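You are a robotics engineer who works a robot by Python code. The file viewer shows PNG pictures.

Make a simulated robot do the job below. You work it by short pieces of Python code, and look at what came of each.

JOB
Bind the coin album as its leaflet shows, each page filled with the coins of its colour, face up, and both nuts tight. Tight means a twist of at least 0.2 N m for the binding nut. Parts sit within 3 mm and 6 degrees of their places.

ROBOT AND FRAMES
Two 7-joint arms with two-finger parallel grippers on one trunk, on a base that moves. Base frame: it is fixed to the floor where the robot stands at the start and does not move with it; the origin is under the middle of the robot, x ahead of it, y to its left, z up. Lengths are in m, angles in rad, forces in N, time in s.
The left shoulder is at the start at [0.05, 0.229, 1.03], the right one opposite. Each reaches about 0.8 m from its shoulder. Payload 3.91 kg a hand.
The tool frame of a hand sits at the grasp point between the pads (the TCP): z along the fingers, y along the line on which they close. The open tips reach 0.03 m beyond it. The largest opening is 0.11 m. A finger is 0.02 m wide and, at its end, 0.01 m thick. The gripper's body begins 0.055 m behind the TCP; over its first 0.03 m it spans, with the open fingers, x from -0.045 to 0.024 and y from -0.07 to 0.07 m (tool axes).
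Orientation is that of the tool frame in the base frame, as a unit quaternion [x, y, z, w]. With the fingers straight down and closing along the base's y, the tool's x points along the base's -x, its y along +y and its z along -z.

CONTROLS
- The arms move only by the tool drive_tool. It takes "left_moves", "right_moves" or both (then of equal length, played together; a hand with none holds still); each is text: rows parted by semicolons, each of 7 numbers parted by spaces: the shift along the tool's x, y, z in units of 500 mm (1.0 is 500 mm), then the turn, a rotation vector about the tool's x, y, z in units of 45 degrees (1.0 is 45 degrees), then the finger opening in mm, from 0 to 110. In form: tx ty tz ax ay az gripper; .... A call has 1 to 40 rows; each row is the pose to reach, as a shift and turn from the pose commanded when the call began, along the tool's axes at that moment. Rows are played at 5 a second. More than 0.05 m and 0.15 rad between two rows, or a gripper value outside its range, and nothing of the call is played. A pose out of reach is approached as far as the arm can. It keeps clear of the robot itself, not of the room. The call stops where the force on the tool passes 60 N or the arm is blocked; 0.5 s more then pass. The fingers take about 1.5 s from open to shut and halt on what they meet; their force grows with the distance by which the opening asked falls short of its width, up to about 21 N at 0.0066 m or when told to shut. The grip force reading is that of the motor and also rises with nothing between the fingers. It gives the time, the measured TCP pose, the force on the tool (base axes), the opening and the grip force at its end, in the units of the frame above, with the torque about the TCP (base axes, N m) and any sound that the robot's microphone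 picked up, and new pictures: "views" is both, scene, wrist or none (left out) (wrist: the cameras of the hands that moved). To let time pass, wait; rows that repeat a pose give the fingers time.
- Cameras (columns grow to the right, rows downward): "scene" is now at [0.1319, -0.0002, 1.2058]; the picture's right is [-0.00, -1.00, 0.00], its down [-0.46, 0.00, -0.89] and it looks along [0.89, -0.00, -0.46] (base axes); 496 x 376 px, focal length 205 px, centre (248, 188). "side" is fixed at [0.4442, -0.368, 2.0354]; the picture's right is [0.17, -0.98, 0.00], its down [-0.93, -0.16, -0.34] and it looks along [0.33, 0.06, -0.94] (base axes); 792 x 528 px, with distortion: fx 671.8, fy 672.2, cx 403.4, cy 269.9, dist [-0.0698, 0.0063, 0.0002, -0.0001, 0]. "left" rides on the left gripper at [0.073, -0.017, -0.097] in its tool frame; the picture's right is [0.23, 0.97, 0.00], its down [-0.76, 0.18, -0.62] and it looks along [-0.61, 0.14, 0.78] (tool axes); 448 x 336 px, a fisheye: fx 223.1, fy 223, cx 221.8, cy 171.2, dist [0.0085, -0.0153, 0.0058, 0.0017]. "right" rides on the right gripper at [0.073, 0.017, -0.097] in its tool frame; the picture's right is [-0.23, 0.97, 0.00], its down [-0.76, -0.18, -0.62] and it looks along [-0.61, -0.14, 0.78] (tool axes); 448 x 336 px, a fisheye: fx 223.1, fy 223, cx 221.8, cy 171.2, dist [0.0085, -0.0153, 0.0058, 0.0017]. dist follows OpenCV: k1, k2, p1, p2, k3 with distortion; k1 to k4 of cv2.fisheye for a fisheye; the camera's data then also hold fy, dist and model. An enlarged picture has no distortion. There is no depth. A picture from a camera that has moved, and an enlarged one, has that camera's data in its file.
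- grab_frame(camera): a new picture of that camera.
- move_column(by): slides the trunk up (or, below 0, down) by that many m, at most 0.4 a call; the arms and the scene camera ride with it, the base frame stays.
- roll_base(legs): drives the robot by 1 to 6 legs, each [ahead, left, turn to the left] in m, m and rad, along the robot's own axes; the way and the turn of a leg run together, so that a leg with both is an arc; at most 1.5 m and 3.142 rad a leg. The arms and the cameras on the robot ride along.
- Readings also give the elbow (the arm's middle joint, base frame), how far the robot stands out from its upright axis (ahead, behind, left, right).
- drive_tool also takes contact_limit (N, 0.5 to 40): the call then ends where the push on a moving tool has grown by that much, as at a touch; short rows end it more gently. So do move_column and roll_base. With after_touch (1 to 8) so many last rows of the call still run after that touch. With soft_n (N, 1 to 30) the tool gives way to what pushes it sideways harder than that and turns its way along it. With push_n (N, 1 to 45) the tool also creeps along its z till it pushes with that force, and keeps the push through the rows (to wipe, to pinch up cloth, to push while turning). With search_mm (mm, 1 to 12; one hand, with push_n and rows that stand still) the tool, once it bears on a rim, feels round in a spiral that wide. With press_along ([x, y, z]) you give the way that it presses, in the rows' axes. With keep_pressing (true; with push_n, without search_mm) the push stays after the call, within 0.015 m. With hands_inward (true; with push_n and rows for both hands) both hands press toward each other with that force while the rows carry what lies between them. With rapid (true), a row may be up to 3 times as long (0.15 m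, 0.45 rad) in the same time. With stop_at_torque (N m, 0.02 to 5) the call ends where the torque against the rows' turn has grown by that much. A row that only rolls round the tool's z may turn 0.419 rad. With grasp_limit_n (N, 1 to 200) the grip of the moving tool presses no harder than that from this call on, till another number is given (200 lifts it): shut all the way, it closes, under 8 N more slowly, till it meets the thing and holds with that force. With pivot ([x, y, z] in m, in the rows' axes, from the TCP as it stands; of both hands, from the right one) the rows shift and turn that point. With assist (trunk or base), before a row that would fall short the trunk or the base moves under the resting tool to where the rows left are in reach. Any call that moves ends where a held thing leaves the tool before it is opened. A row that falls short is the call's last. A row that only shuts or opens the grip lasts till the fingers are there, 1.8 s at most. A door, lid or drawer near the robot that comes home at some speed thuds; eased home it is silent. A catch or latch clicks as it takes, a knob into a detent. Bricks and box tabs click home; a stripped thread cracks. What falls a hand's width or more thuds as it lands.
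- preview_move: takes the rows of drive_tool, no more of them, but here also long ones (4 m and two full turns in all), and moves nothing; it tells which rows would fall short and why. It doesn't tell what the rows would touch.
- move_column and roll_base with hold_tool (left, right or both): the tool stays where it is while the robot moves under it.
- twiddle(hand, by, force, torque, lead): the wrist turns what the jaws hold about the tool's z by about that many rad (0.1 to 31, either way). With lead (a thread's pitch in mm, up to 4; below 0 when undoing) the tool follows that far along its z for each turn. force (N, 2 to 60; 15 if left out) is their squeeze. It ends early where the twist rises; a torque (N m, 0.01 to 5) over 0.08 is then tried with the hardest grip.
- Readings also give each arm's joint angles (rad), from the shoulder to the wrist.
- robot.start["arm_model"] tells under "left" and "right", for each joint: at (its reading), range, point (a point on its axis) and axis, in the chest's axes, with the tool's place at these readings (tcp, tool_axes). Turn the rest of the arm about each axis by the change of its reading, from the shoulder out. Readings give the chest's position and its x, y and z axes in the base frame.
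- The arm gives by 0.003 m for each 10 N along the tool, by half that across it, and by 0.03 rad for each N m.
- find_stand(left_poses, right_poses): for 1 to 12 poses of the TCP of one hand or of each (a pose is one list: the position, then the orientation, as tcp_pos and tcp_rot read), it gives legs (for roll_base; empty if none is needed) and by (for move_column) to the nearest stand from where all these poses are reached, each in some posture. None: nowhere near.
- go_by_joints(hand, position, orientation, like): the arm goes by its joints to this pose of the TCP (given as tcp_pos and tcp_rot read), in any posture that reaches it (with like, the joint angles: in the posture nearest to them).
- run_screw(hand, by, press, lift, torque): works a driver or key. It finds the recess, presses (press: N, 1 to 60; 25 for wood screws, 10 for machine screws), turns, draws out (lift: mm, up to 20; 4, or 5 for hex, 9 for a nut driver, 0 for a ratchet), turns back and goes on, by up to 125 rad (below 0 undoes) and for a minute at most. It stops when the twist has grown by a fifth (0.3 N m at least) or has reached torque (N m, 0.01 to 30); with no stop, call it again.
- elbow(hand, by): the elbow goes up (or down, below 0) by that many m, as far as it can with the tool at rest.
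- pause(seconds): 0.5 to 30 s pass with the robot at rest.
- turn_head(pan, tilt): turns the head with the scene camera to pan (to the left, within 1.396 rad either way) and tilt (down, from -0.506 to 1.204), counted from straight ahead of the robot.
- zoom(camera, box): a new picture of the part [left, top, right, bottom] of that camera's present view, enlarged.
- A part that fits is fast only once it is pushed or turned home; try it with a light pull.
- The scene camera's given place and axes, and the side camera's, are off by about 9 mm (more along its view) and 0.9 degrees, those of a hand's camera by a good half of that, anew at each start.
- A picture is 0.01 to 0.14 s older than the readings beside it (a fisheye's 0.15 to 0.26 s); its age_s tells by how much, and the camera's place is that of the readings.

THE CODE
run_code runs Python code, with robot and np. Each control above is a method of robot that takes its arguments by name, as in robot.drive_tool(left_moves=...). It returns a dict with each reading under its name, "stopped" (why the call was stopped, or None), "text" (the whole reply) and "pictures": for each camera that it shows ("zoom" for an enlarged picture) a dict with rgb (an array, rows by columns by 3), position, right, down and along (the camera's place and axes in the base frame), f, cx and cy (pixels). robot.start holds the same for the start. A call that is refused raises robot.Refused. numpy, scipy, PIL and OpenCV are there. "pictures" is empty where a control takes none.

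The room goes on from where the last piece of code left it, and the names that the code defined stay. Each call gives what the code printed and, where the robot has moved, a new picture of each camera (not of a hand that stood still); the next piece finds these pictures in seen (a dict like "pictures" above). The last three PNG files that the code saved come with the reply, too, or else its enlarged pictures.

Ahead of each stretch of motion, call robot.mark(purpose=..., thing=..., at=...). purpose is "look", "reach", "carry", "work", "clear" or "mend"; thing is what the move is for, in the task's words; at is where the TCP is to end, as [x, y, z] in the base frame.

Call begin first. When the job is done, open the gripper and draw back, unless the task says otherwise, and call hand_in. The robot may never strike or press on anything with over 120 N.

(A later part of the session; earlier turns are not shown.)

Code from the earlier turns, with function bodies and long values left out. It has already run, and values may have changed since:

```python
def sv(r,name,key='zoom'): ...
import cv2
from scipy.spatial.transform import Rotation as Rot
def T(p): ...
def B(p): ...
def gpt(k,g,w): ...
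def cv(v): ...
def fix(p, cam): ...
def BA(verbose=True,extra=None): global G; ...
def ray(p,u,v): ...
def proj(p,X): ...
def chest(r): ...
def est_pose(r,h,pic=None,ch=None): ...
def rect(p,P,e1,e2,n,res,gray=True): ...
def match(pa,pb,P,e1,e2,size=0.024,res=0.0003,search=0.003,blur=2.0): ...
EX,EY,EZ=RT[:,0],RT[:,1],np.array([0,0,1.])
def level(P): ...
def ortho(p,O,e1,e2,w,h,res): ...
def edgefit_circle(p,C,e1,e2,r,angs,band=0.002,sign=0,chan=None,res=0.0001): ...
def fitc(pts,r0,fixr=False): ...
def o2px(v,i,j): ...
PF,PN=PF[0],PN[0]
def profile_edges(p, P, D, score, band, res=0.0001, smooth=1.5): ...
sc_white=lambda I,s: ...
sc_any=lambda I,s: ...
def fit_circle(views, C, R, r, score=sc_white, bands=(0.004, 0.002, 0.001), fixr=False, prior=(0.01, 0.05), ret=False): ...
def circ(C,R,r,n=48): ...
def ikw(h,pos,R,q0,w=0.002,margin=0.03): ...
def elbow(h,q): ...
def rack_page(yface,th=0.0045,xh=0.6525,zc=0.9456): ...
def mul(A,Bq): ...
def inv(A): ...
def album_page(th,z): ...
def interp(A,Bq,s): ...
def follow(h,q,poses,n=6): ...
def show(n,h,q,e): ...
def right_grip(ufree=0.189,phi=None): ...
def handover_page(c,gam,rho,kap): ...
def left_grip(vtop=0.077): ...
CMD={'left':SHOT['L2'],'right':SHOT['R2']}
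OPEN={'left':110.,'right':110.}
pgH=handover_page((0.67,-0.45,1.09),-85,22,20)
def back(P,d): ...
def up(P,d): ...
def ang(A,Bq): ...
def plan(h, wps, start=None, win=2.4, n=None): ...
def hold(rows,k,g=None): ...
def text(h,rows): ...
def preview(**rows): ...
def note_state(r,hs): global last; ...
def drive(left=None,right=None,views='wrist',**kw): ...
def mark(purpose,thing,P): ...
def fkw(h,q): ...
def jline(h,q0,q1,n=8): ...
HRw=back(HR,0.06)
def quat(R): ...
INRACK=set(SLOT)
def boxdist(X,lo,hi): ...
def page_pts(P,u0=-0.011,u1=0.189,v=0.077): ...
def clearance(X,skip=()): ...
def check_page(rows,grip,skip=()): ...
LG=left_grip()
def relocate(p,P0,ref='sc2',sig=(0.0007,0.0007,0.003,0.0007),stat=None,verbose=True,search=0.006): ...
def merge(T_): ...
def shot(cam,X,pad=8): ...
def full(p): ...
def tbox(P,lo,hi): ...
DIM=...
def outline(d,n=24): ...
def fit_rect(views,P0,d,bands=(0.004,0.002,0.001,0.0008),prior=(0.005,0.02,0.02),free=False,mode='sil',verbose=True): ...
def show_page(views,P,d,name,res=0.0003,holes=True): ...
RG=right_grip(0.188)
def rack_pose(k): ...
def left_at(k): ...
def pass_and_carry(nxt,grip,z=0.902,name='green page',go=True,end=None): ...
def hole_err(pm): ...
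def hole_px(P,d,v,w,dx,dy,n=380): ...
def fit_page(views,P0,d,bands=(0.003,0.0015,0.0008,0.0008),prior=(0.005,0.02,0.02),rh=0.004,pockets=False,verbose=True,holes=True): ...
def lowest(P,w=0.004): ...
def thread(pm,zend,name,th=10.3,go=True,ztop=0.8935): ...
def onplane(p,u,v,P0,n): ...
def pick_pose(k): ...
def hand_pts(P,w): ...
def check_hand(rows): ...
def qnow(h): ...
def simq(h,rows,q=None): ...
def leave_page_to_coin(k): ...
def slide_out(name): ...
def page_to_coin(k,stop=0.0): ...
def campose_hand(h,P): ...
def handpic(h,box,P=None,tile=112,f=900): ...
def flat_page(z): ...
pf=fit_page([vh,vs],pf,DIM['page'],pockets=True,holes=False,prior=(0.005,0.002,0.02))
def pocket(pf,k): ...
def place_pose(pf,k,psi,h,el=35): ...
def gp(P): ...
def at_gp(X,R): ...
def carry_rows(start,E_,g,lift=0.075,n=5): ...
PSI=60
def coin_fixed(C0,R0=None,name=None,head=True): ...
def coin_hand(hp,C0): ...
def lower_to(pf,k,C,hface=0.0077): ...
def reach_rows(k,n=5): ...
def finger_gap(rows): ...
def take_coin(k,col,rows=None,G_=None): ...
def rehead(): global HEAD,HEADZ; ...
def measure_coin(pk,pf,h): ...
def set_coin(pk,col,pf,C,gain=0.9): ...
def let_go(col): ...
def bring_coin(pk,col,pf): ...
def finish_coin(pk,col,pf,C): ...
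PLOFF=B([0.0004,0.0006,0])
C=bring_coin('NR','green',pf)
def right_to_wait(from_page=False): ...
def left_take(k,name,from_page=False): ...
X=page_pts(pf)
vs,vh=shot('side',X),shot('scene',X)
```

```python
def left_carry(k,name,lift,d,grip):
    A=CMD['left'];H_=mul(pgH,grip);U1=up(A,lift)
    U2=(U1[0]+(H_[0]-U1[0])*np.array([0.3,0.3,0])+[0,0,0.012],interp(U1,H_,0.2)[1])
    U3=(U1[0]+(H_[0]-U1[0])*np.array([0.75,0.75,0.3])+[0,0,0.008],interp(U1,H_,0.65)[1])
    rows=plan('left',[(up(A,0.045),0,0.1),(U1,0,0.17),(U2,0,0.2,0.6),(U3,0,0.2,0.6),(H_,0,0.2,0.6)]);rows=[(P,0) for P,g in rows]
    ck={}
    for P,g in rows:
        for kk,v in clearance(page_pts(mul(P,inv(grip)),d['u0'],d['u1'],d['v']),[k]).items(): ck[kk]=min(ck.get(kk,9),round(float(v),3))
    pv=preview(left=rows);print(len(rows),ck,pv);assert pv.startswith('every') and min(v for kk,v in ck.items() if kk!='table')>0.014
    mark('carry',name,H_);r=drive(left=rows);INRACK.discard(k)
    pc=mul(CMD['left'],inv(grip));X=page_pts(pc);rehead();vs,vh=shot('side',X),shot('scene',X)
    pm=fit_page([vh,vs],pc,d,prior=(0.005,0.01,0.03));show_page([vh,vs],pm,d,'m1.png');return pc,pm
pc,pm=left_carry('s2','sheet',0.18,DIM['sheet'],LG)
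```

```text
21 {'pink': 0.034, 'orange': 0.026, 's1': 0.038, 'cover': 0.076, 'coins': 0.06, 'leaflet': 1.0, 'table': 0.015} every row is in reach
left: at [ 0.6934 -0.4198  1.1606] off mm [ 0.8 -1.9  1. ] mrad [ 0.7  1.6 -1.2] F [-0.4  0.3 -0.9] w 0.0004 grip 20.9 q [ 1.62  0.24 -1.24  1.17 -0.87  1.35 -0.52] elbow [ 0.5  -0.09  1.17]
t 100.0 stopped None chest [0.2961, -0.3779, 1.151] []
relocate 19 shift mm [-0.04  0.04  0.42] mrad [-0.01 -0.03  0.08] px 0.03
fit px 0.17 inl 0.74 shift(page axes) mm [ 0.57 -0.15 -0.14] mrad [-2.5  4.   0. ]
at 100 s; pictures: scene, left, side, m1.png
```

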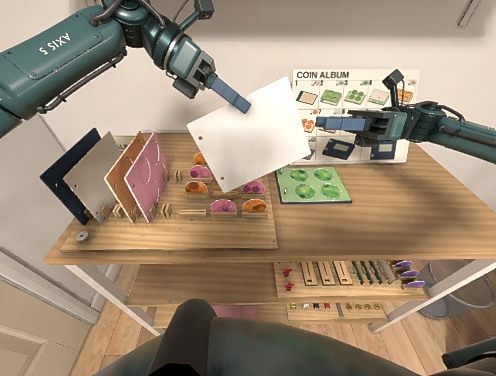

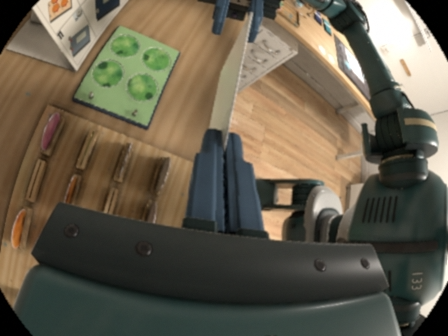

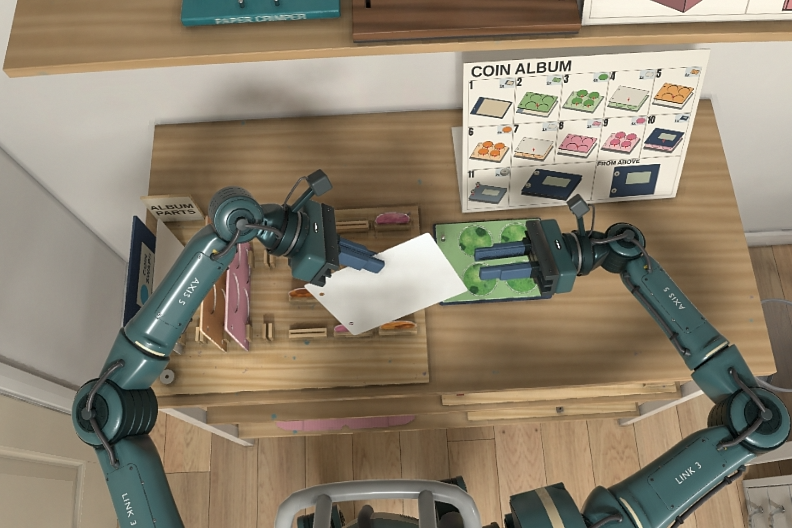

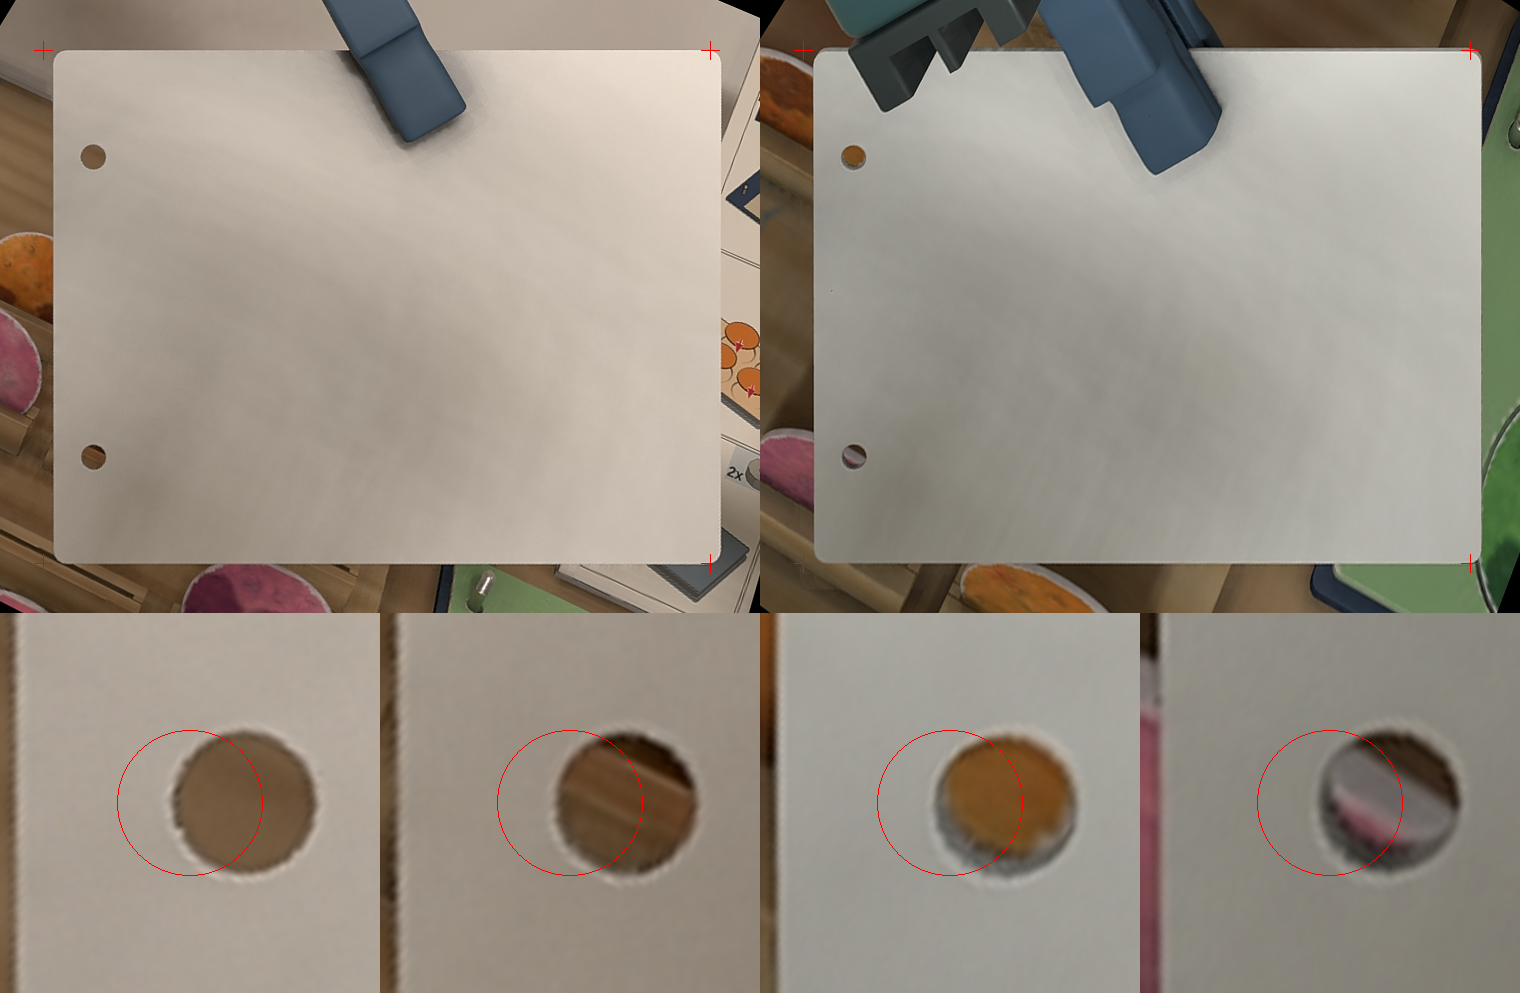

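```python
DIM['sheet']['t']=0.0012
def measure_held(pc,d,name='m1.png',rh=0.00385,pockets=False,holes=True):
    X=page_pts(pc);rehead();vs,vh=shot('side',X),shot('scene',X)
    pm=fit_page([vh,vs],pc,d,bands=(0.0065,0.003,0.0015,0.0008,0.0008),prior=(0.006,0.012,0.03),rh=rh,pockets=pockets,holes=holes);show_page([vh,vs],pm,d,name);return pm
def right_take(pc,pm,grip,name):
    g0=pm[0]+pm[1]@(grip[0]+0.022*grip[1][:,2]);R=pc[1]@grip[1];HR=(g0-0.022*R[:,2]+0.0004*pc[1][:,2],R)
    rows=plan('right',[(back(HR,0.025),20,0.1),(HR,16,0.07)]);rows=hold(rows,1,0)
    mark('reach',name+' (hand-over)',HR);r=drive(right=rows)
    print('left F',T(r['left_wrist_force']));assert r['right_grip_force']>15 and not r['stopped'];return r
pm=measure_held(pc,DIM['sheet'])
if np.linalg.norm(pm[0]-pc[0])<0.006: r=right_take(pc,pm,RG,'sheet')
```

```text
relocate 19 shift mm [-0.01  0.01 -0.01] mrad [ 0.   -0.02 -0.  ] px 0.03
fit px 0.14 inl 0.94 shift(page axes) mm [ 3.58 -0.2   0.26] mrad [0.7 6.2 0.3]
right: at [ 0.6903 -0.5581  1.1181] off mm [ 0.2 -1.   0.1] mrad [ 0.7 -0.1  4.7] F [ 0.6 -0.   0.4] w 0.0005 grip 20.6 q [ 1.33  1.25 -1.41  1.73  0.01  0.99 -1.32] elbow [ 0.45 -0.92  1.13]
t 101.9 stopped None chest [0.2961, -0.3779, 1.1509] []
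left F [ 0.4632 -0.2132 -0.7   ]
at 102 s; pictures: scene, right, side, m1.png
```

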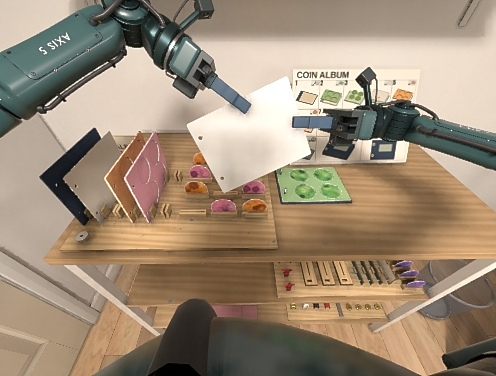

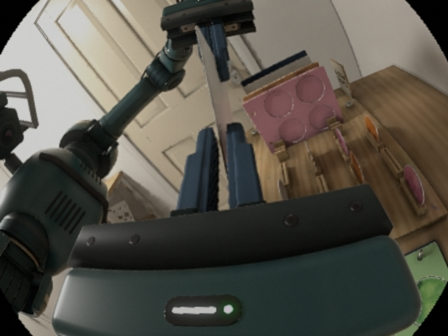

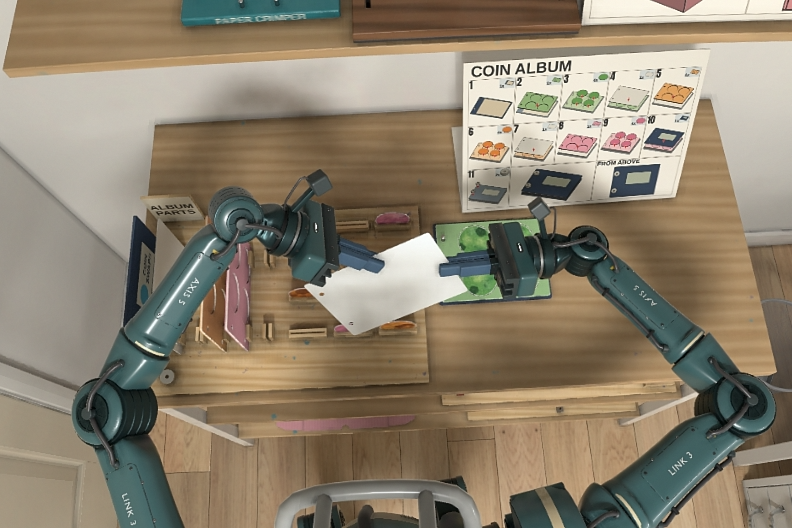

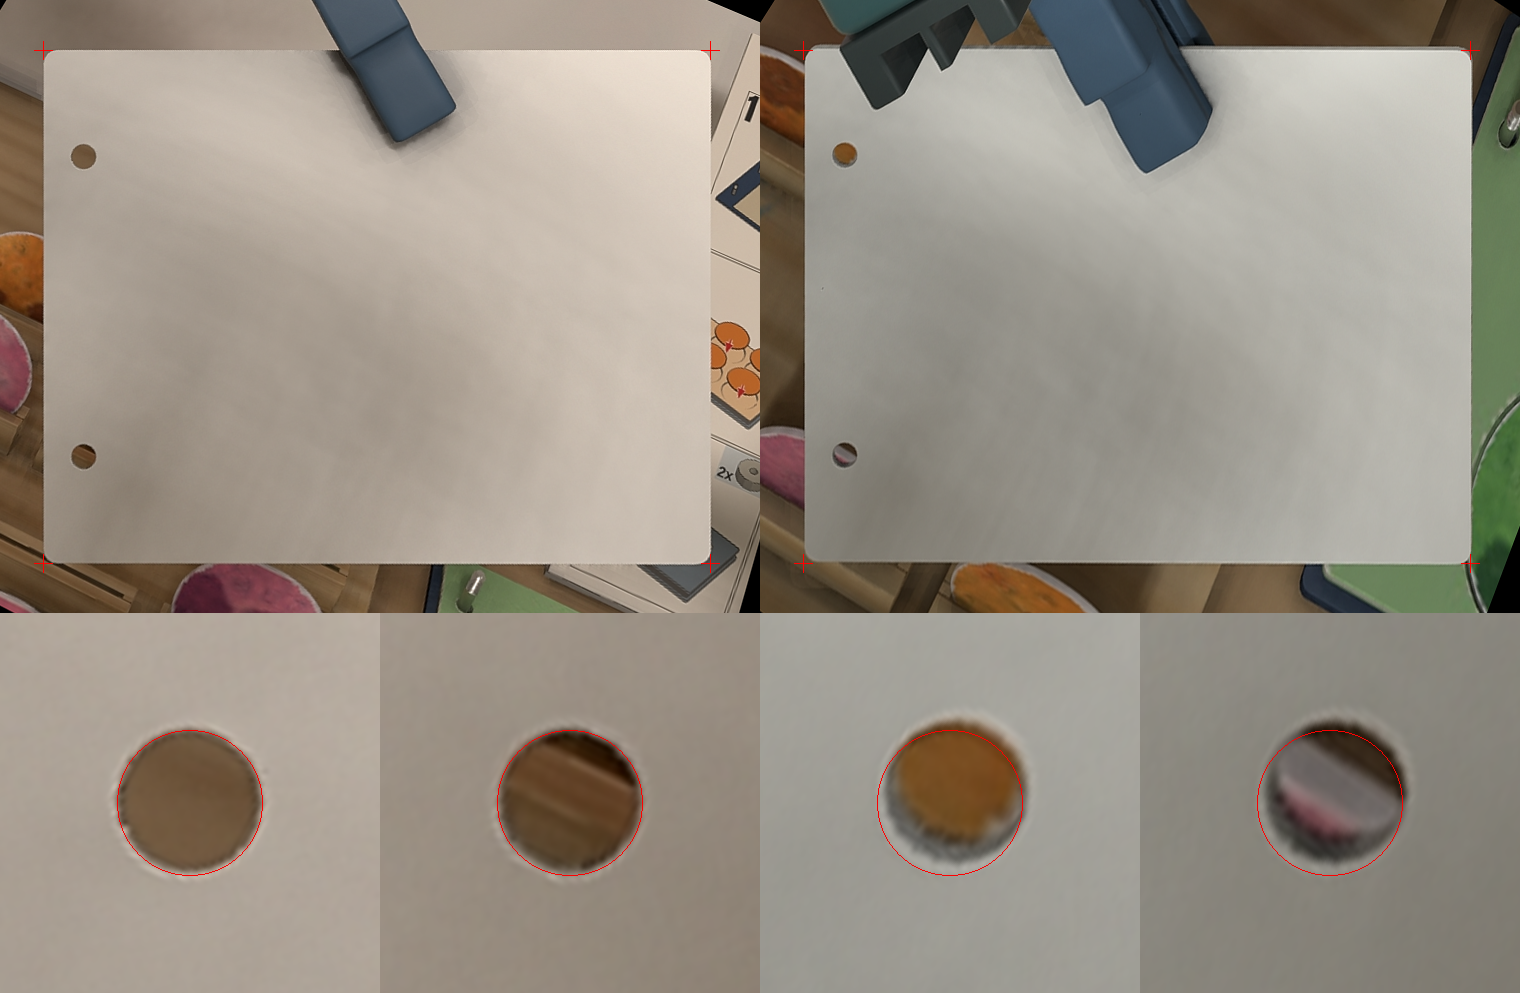

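```python
import inspect
RG2=(RG[0]-np.array([0.0009,-0.0009,0]),RG[1])
r=pass_and_carry('orange',RG2,z=0.899,name='sheet')
pc=mul(CMD['right'],inv(RG2))
dS=dict(DIM['sheet'])
pm=measure_held(pc,dS,rh=0.00375);hole_err(pm)
```

```text
18 23 {'pink': 0.166, 'orange': 0.203, 's1': 0.277, 'cover': 0.31, 'coins': 0.041, 'leaflet': 0.041, 'table': 0.037} left tip min z 1.0564916512459888
every row is in reach
left: at [ 0.7088 -0.1538  1.0834] off mm [-0.5 -0.8  0.9] mrad [-0.7 -5.1 -5.4] F [ 0.3  0.1 -0.8] w 0.0233 grip 0.1 q [ 1.93  0.8  -1.74  1.77 -1.68  1.23  0.82] elbow [0.39 0.04 1.23]
right: at [ 0.778  -0.75    0.9336] off mm [0.2 0.3 0.5] mrad [-4.1  4.2  0.6] F [-0.7  0.1 -0.3] w 0.0001 grip 21.3 q [ 1.08  1.3  -1.57  1.22  0.15  1.03 -0.55] elbow [ 0.43 -0.92  1.11]
t 107.3 stopped None chest [0.2955, -0.3769, 1.1527] []
relocate 37 shift mm [ 0.04 -0.02  0.23] mrad [-0.07  0.04 -0.08] px 0.02
fit px 0.12 inl 1.00 shift(page axes) mm [-1.81  0.83  0.35] mrad [-1.  -4.   0.6]
far hole - post top (table axes, mm) [1.08 1.86 8.39]
near hole - post top (table axes, mm) [0.57 1.83 8.96]
tilt deg 10.23 roll deg -0.06
at 107 s; pictures: scene, right, left, side, m1.png
```

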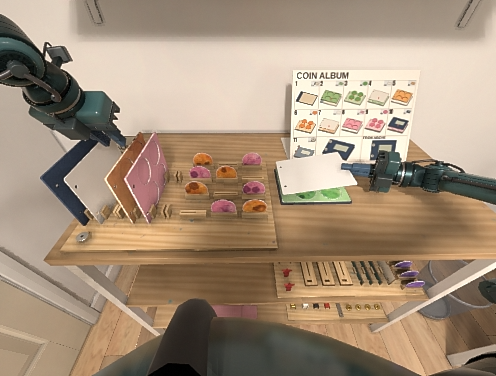

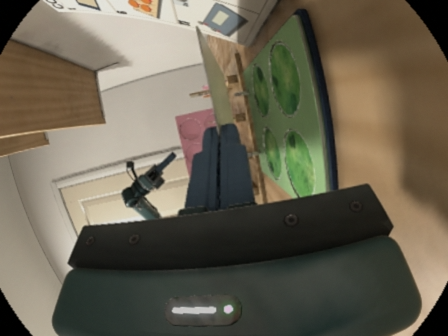

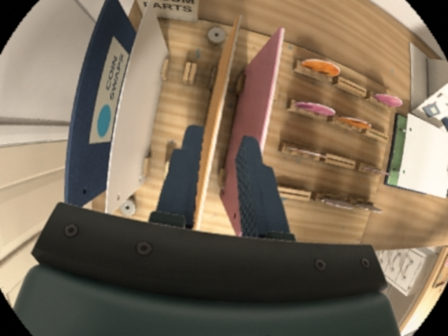

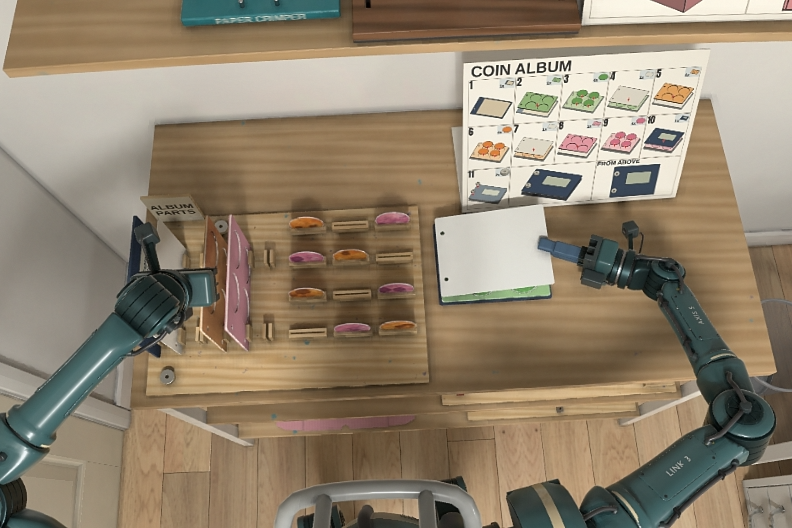

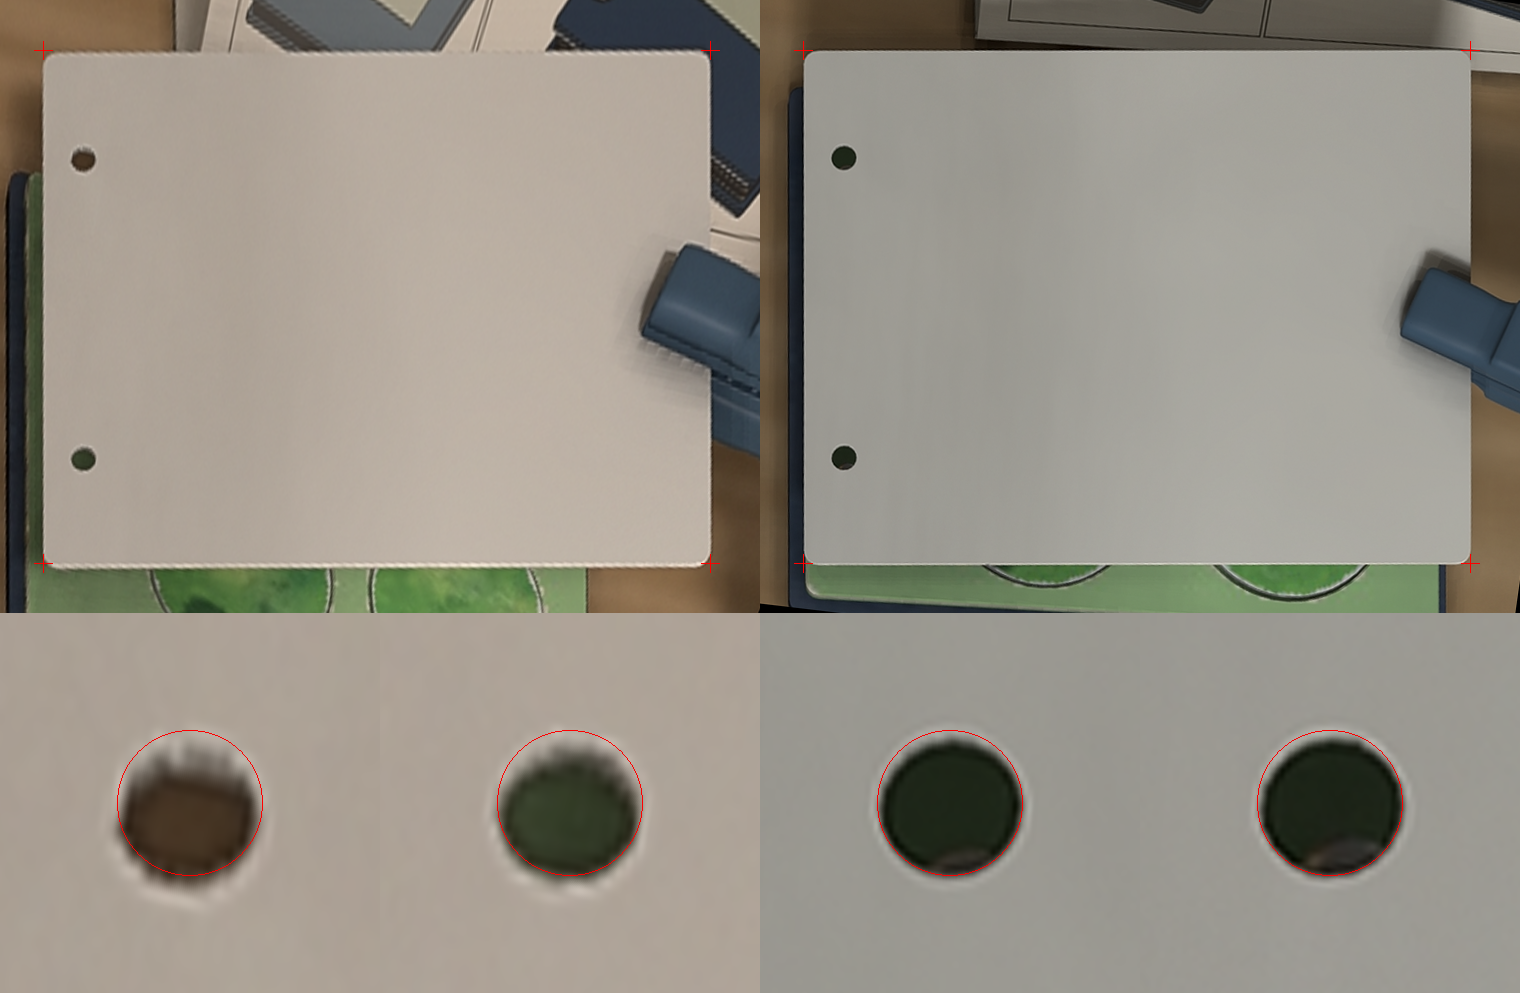

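```python
r,grip=thread(pm,0.8815,'sheet',th=10.2,ztop=0.8925)
pc=mul(CMD['right'],inv(grip))
pm=measure_held(pc,dS,holes=False);hole_err(pm)
```

```text
8 {'body': np.float64(0.0048), 'tip': np.float64(0.0379), 'fing': np.float64(0.0388), 'box': np.float64(0.0453)}
right: at [ 0.7776 -0.7528  0.9164] off mm [ 0.7 -0.6  1. ] mrad [-4.5  4.5  0.6] F [-0.2 -0.4  0. ] w 0.0001 grip 21.3 q [ 1.1   1.27 -1.66  1.18  0.21  1.05 -0.61] elbow [ 0.44 -0.92  1.1 ]
t 109.2 stopped None chest [0.2964, -0.3769, 1.1519] []
relocate 40 shift mm [ 0.04  0.   -0.52] mrad [-0.04 -0.02  0.02] px 0.02
fit px 0.06 inl 1.00 shift(page axes) mm [ 0.45 -0.48 -1.39] mrad [ 1.1 -3.8  0.7]
far hole - post top (table axes, mm) [ -0.22  -0.65 -10.34]
near hole - post top (table axes, mm) [-0.73 -0.73 -9.96]
tilt deg 10.42 roll deg 0.05
at 109 s; pictures: scene, right, side, m1.png
```

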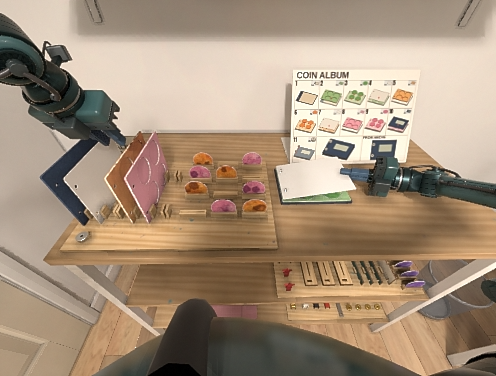

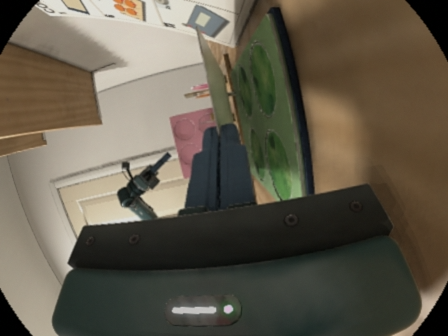

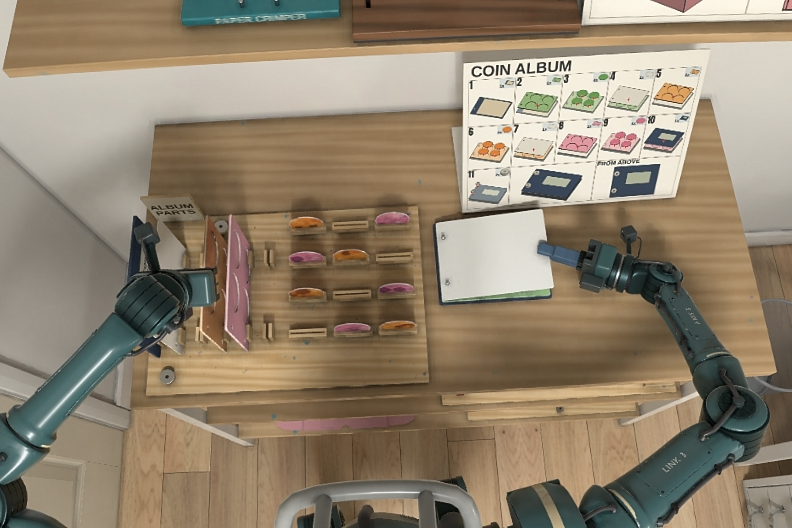

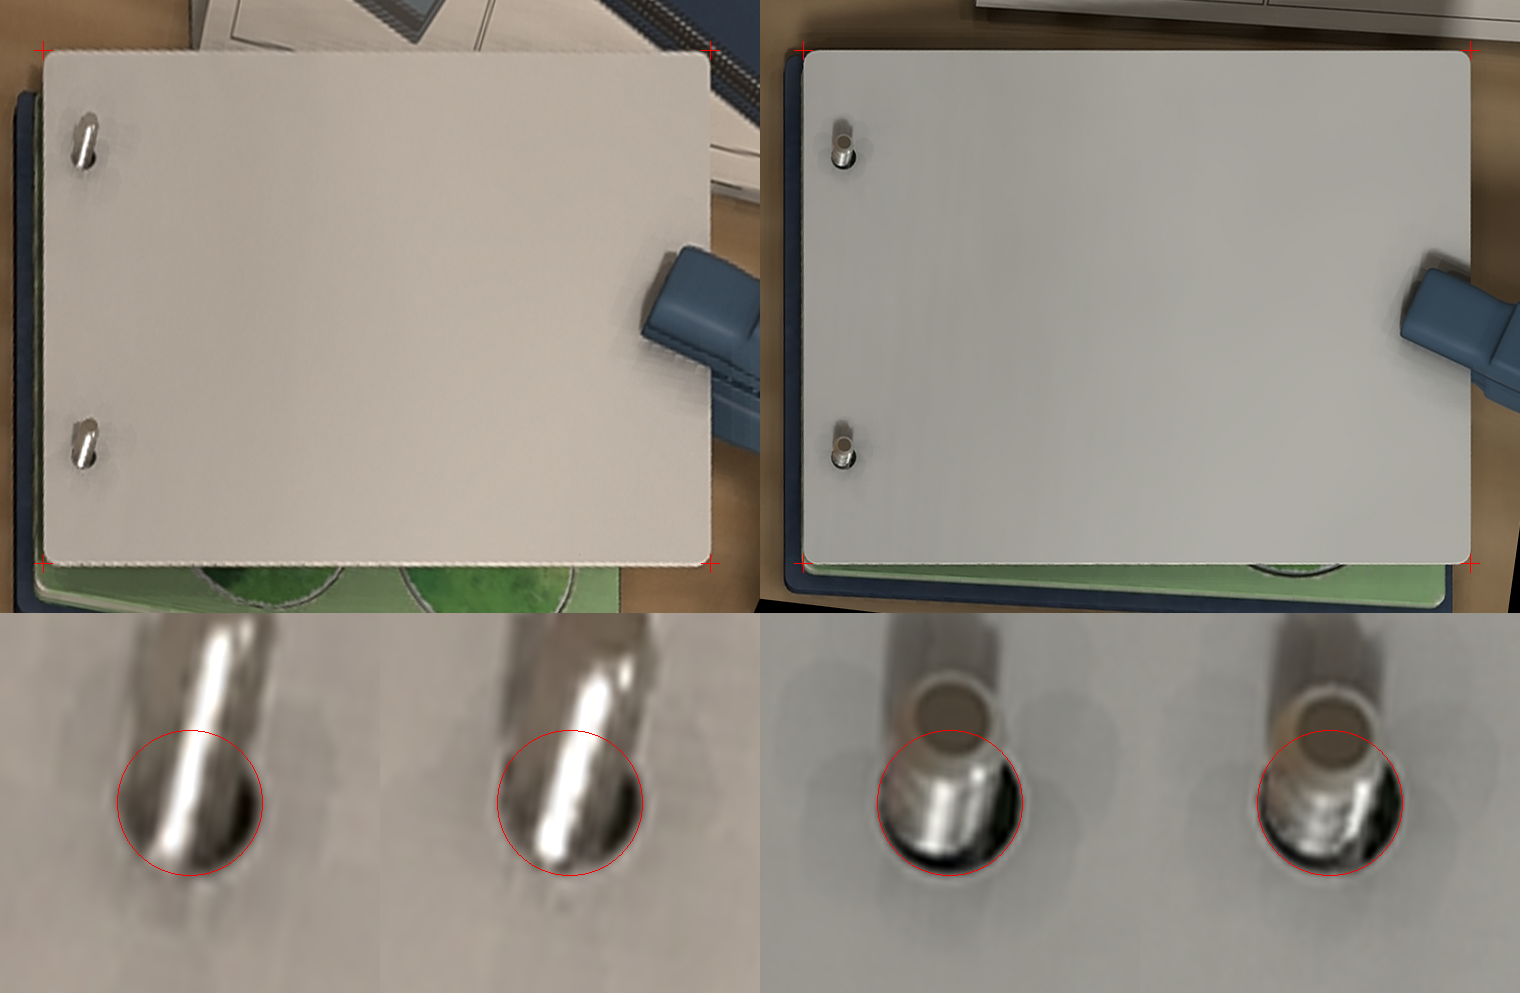

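```python
def lay_down(name,stack,w0):
    A=CMD['right'];w=max(x for x in range(20,80) if lowest(A,x/1000)['tip']>=stack+0.0022);print('open to',w,lowest(A,w/1000))
    n=int(np.ceil((w-w0)/9));rows=[(A,float(g)) for g in np.linspace(w0+4,w,n)]
    u0=album_page(0,0.9)[1][:,0];W1=(A[0]+0.028*u0,A[1]);k=OPEN['right'];OPEN['right']=float(w)
    rows+=plan('right',[(W1,None,0.05)],win=1.5);OPEN['right']=k
    mark('clear',name,W1);return drive(right=rows,views='none')
r=lay_down('sheet',0.009,1)
r=left_take('orange','orange page',from_page=True)
ps=measure_held(flat_page(0.8694),dS,holes=False);hole_err(ps);print('yaw mrad',Rot.from_matrix(flat_page(0.87)[1].T@ps[1]).as_rotvec()[2]*1e3)
```

```text
open to 58 {'body': np.float64(0.0048), 'tip': np.float64(0.0113), 'fing': np.float64(0.0122), 'box': np.float64(0.0453)}
right: at [ 0.7775 -0.7799  0.9162] off mm [0.6 0.2 0.7] mrad [ 1.7 -1.4  0.4] F [-0.2 -0.5 -0.1] w 0.0579 grip 0.0 q [ 1.08  1.26 -1.65  1.07  0.21  1.15 -0.6 ] elbow [ 0.44 -0.92  1.1 ]
t 113.3 stopped None chest [0.2963, -0.3769, 1.1519] []
12 15 every row is in reach ('body', {'table': 0.012}, 'fingers', {'table': 0.018})
left: at [ 0.7419 -0.1549  1.0272] off mm [ 0.1 -1.7  1. ] mrad [ 0.9 -1.9  1.9] F [-0.8 -0.5 -0.2] w 0.0037 grip 21.5 q [ 1.8   0.72 -1.78  1.66 -1.78  1.12  0.82] elbow [0.41 0.03 1.21]
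right: at [ 0.6928 -0.6151  1.1154] off mm [-0.5 -0.6  1. ] mrad [-3.4 -2.4 -1.6] F [-0.4 -0.4 -1.2] w 0.0254 grip 0.1 q [ 1.24  1.33 -1.33  1.64  0.    1.16 -1.33] elbow [ 0.43 -0.93  1.13]
t 116.9 stopped None chest [0.2952, -0.3771, 1.1575] []
relocate 24 shift mm [ 0.    0.06 -0.9 ] mrad [ 0.02  0.01 -0.01] px 0.03
fit px 0.10 inl 1.00 shift(page axes) mm [ 0.7  -0.64  0.38] mrad [1.6 0.  3.6]
far hole - post top (table axes, mm) [ -0.39  -0.54 -20.73]
near hole - post top (table axes, mm) [ -0.9   -0.86 -20.42]
tilt deg -0.00 roll deg 0.09
yaw mrad 3.5591823086513497
at 117 s; pictures: scene, right, left, side, m1.png
```

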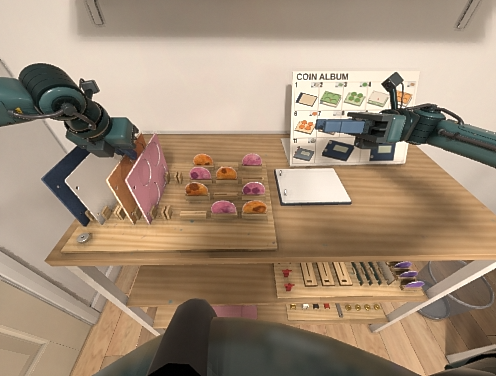

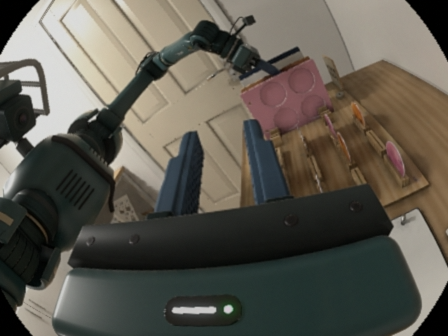

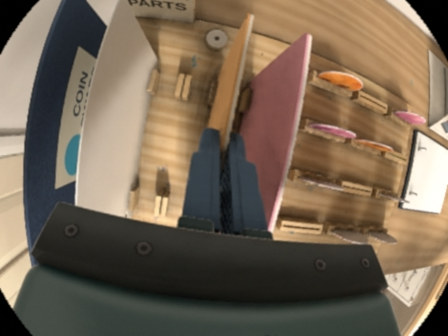

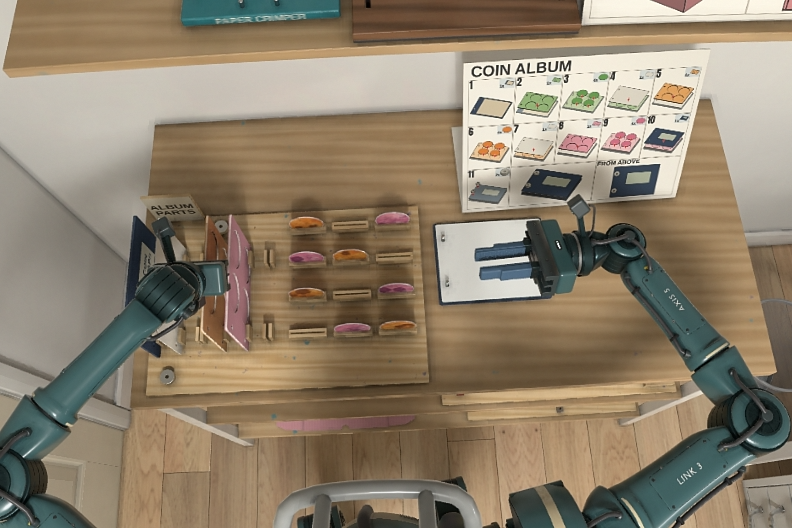

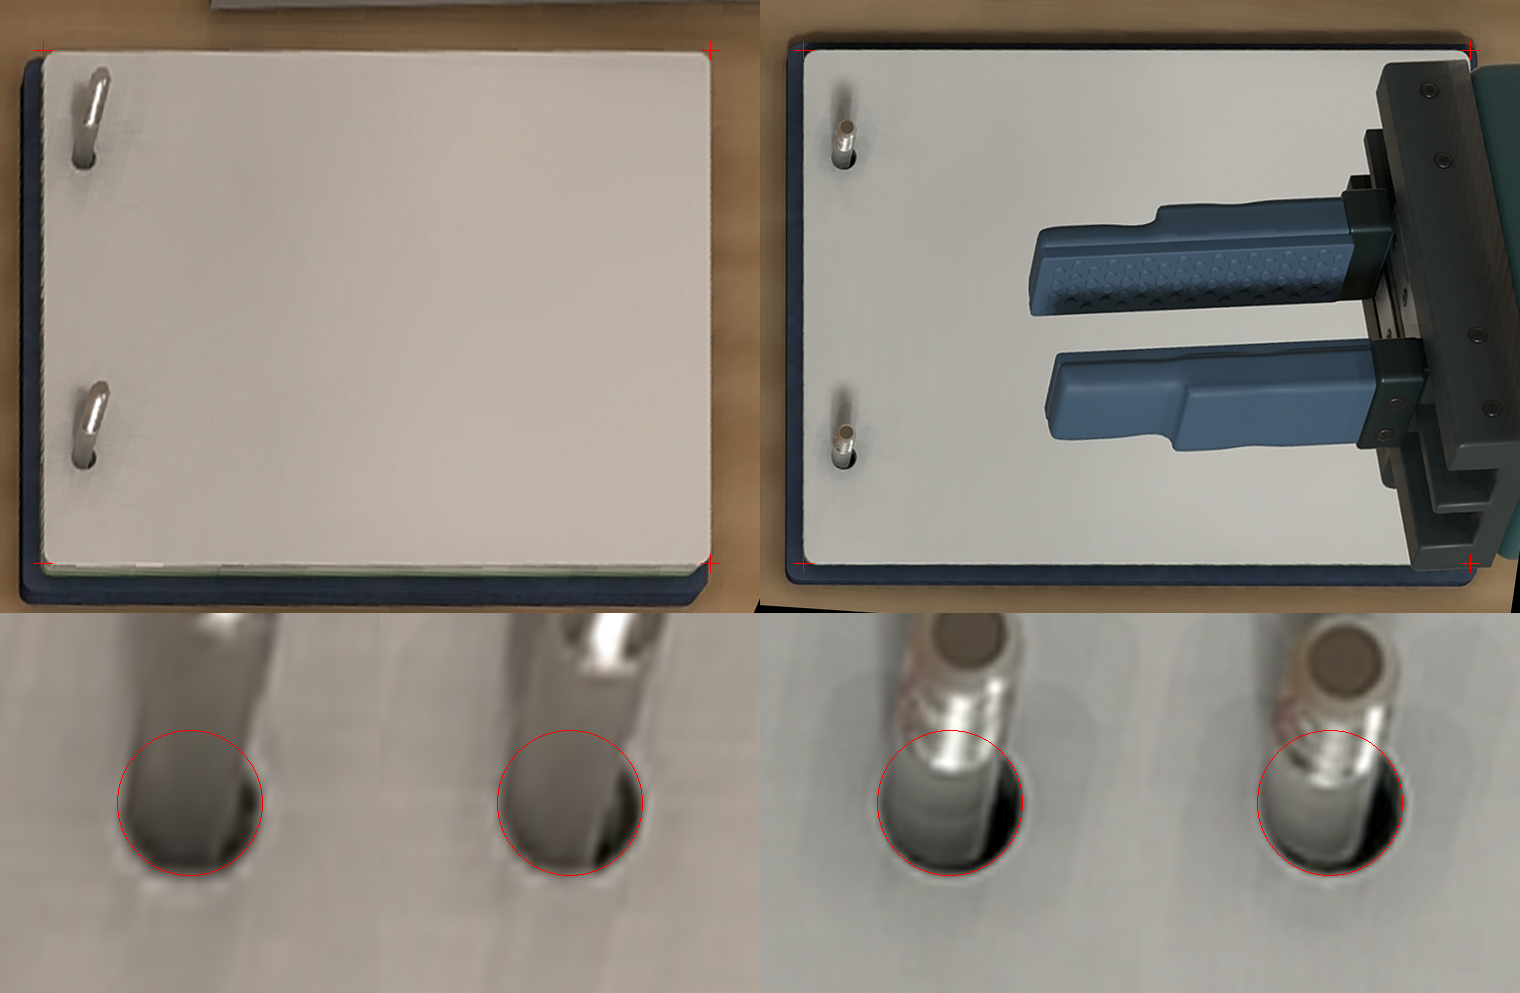

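```python
def posts_now():
    vs=shot('side',np.array([PF,PN]),10);out=[]
    for Pp in(PF,PN):
        n=81;res=0.0001;I=rect(vs,Pp,EX,EY,n,res)[0];g=(np.arange(n)-40)*res;best=None
        yy,xx=np.meshgrid(g,g,indexing='ij');rr=np.hypot(xx,yy)
        K=(np.exp(-((rr-0.00235)/0.00025)**2));K/=K.sum();K2=(rr<0.0017)*1.0;K2/=K2.sum()
        big=rect(vs,Pp,EX,EY,n+60,res)[0];c=cv2.matchTemplate(big,(K-K2).astype(np.float32),cv2.TM_CCOEFF_NORMED);j,i=np.unravel_index(c.argmax(),c.shape)
        out.append(((i-30)*res*1e3,(j-30)*res*1e3,float(c.max())))
    print('post tops moved (X,Y mm, score):',np.round(out,2).tolist());return out
posts_now()
def left_carry(k,name,lift,d,grip,**kw):
    A=CMD['left'];H_=mul(pgH,grip);U1=up(A,lift)
    U2=(U1[0]+(H_[0]-U1[0])*np.array([0.3,0.3,0])+[0,0,0.012],interp(U1,H_,0.2)[1])
    U3=(U1[0]+(H_[0]-U1[0])*np.array([0.75,0.75,0.3])+[0,0,0.008],interp(U1,H_,0.65)[1])
    rows=plan('left',[(up(A,0.045),0,0.1),(U1,0,0.17),(U2,0,0.2,0.6),(U3,0,0.2,0.6),(H_,0,0.2,0.6)]);rows=[(P,0) for P,g in rows]
    ck={}
    for P,g in rows:
        for kk,v in clearance(page_pts(mul(P,inv(grip)),d['u0'],d['u1'],d['v']),[k]).items(): ck[kk]=min(ck.get(kk,9),round(float(v),3))
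    pv=preview(left=rows);print(len(rows),ck,pv);assert pv.startswith('every') and min(v for kk,v in ck.items() if kk!='table')>0.014
    mark('carry',name,H_);r=drive(left=rows);INRACK.discard(k)
    pc=mul(CMD['left'],inv(grip));return pc,measure_held(pc,d,**kw)
pc,pm=left_carry('orange','orange page',0.18,DIM['page'],LG,rh=0.004,pockets=True)
if np.linalg.norm(pm[0]-pc[0])<0.006: r=right_take(pc,pm,RG,'orange page')
```

```text
post tops moved (X,Y mm, score): [[0.2, -0.1, 0.31], [-0.2, -0.1, 0.35]]
21 {'pink': 0.026, 's1': 0.078, 'cover': 0.117, 'coins': 0.06, 'leaflet': 1.0, 'table': 0.015} every row is in reach
left: at [ 0.6925 -0.4193  1.1595] off mm [-0.1 -1.4 -0.2] mrad [-3.7  0.9 -0.6] F [-0.1 -0.6 -0.8] w 0.0037 grip 21.0 q [ 1.59  0.25 -1.2   1.19 -0.92  1.36 -0.51] elbow [ 0.5  -0.09  1.17]
t 121.6 stopped None chest [0.2959, -0.3776, 1.155] []
relocate 19 shift mm [-0.08 -0.07  1.49] mrad [ 0.03 -0.12  0.01] px 0.03
fit px 0.24 inl 0.77 shift(page axes) mm [ 1.54 -1.66  0.91] mrad [2.6 5.1 0.1]
right: at [ 0.6886 -0.5564  1.1165] off mm [ 0.2 -0.5  0.2] mrad [-2.5 -0.9  1.4] F [ 0.4 -0.4 -0.3] w 0.0035 grip 20.7 q [ 1.24  1.24 -1.31  1.74 -0.03  0.98 -1.3 ] elbow [ 0.45 -0.92  1.12]
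t 123.7 stopped None chest [0.2959, -0.3776, 1.155] []
left F [ 0.0232  0.0973 -0.5   ]
at 124 s; pictures: scene, right, left, side, m1.png
```

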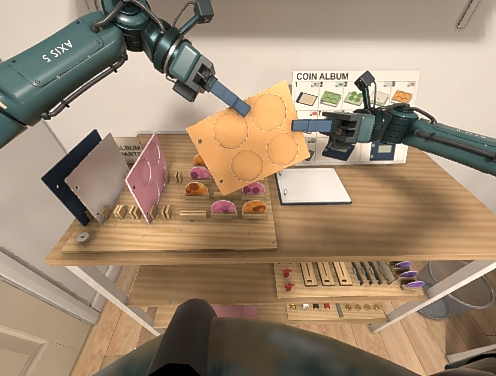

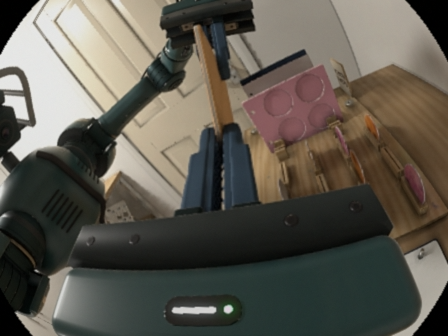

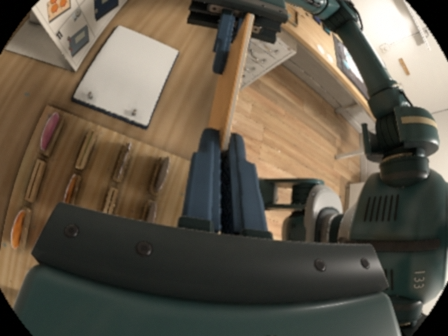

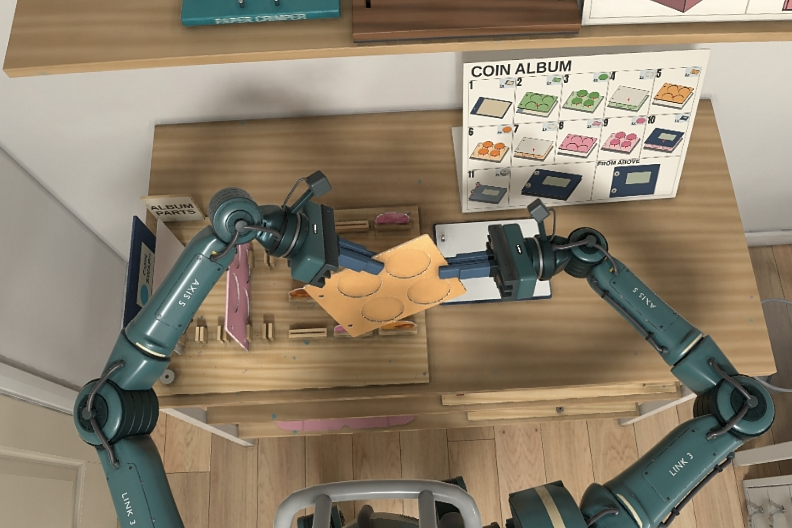

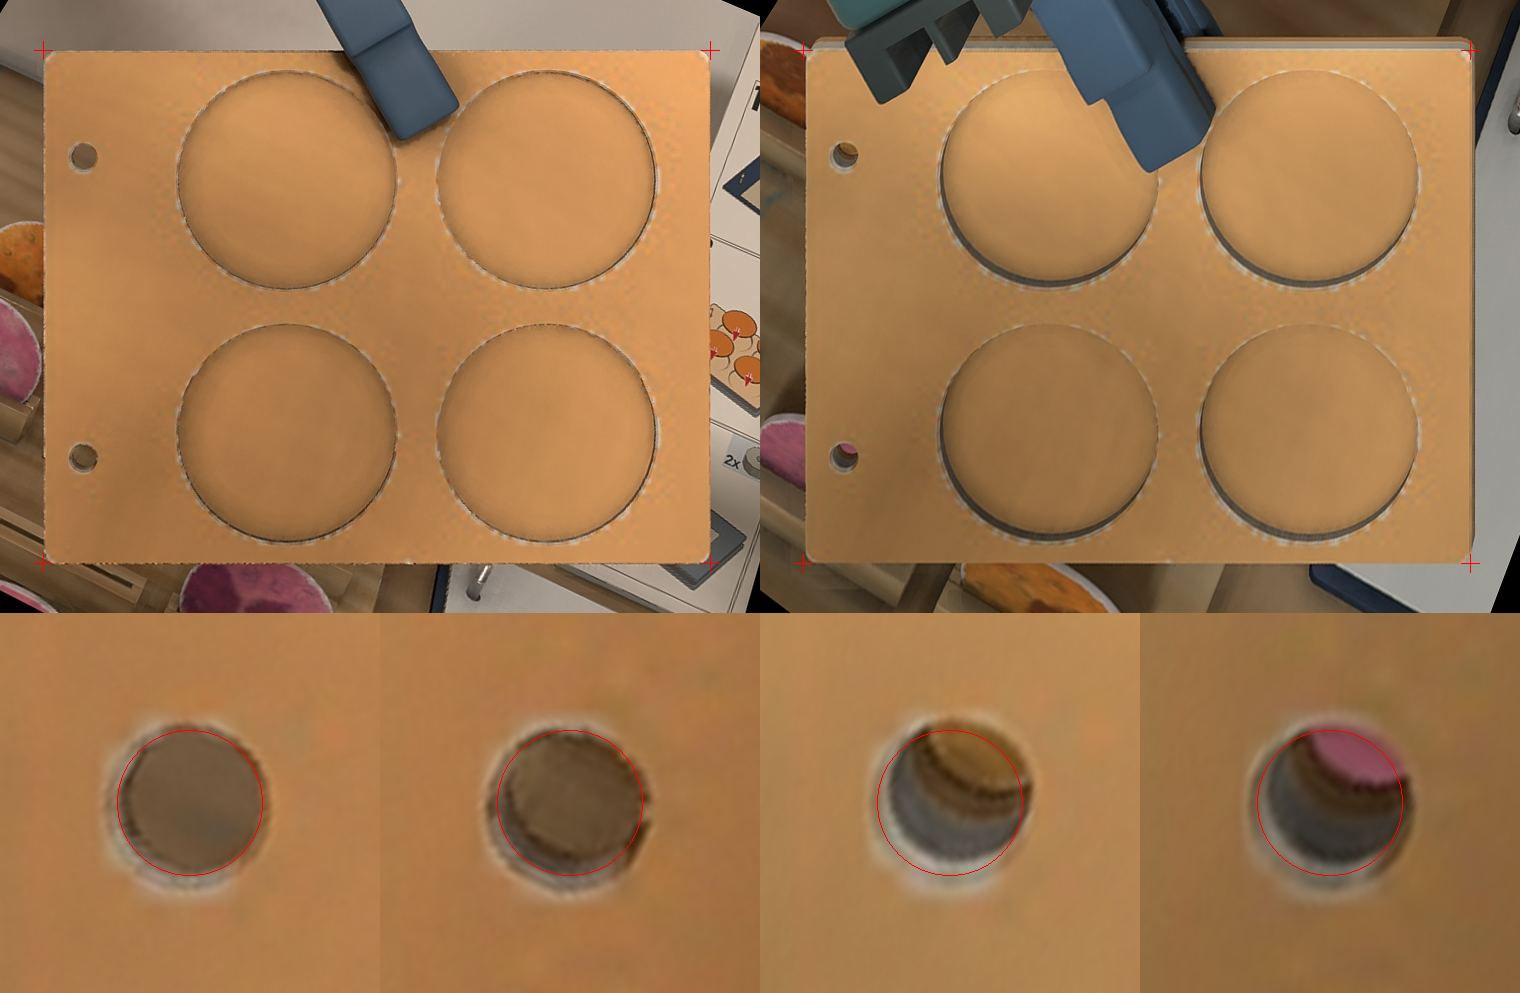

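```python
r=pass_and_carry('s1',RG,z=0.901,name='orange page')
pc=mul(CMD['right'],inv(RG))
pm=measure_held(pc,DIM['page'],rh=0.004,pockets=True);hole_err(pm)
```

```text
18 23 {'pink': 0.164, 's1': 0.274, 'cover': 0.307, 'coins': 0.042, 'leaflet': 0.042, 'table': 0.039} left tip min z 1.0564916512459888
every row is in reach
left: at [ 0.7101 -0.0716  1.0825] off mm [0.2 0.3 0. ] mrad [-0.   1.4  1.8] F [-0.1  0.   0. ] w 0.0233 grip 0.1 q [ 1.79  0.95 -1.58  1.68 -1.7   1.28  0.57] elbow [0.35 0.07 1.2 ]
right: at [ 0.7775 -0.7523  0.935 ] off mm [ 0.6 -1.1 -0.2] mrad [-4.9  1.4 -2.9] F [-0.2 -0.3 -0.4] w 0.0034 grip 20.7 q [ 1.06  1.3  -1.56  1.22  0.15  1.03 -0.55] elbow [ 0.43 -0.92  1.11]
t 129.1 stopped None chest [0.2965, -0.3781, 1.1566] []
relocate 37 shift mm [ 0.11 -0.03 -0.58] mrad [-0.    0.1   0.02] px 0.02
fit px 0.15 inl 0.92 shift(page axes) mm [-0.57  1.16 -2.66] mrad [ -1.7 -10.7  -4.7]
far hole - post top (table axes, mm) [ 1.42 -0.12  7.66]
near hole - post top (table axes, mm) [0.91 0.32 8.19]
tilt deg 10.61 roll deg -0.05
at 129 s; pictures: scene, right, left, side, m1.png
```

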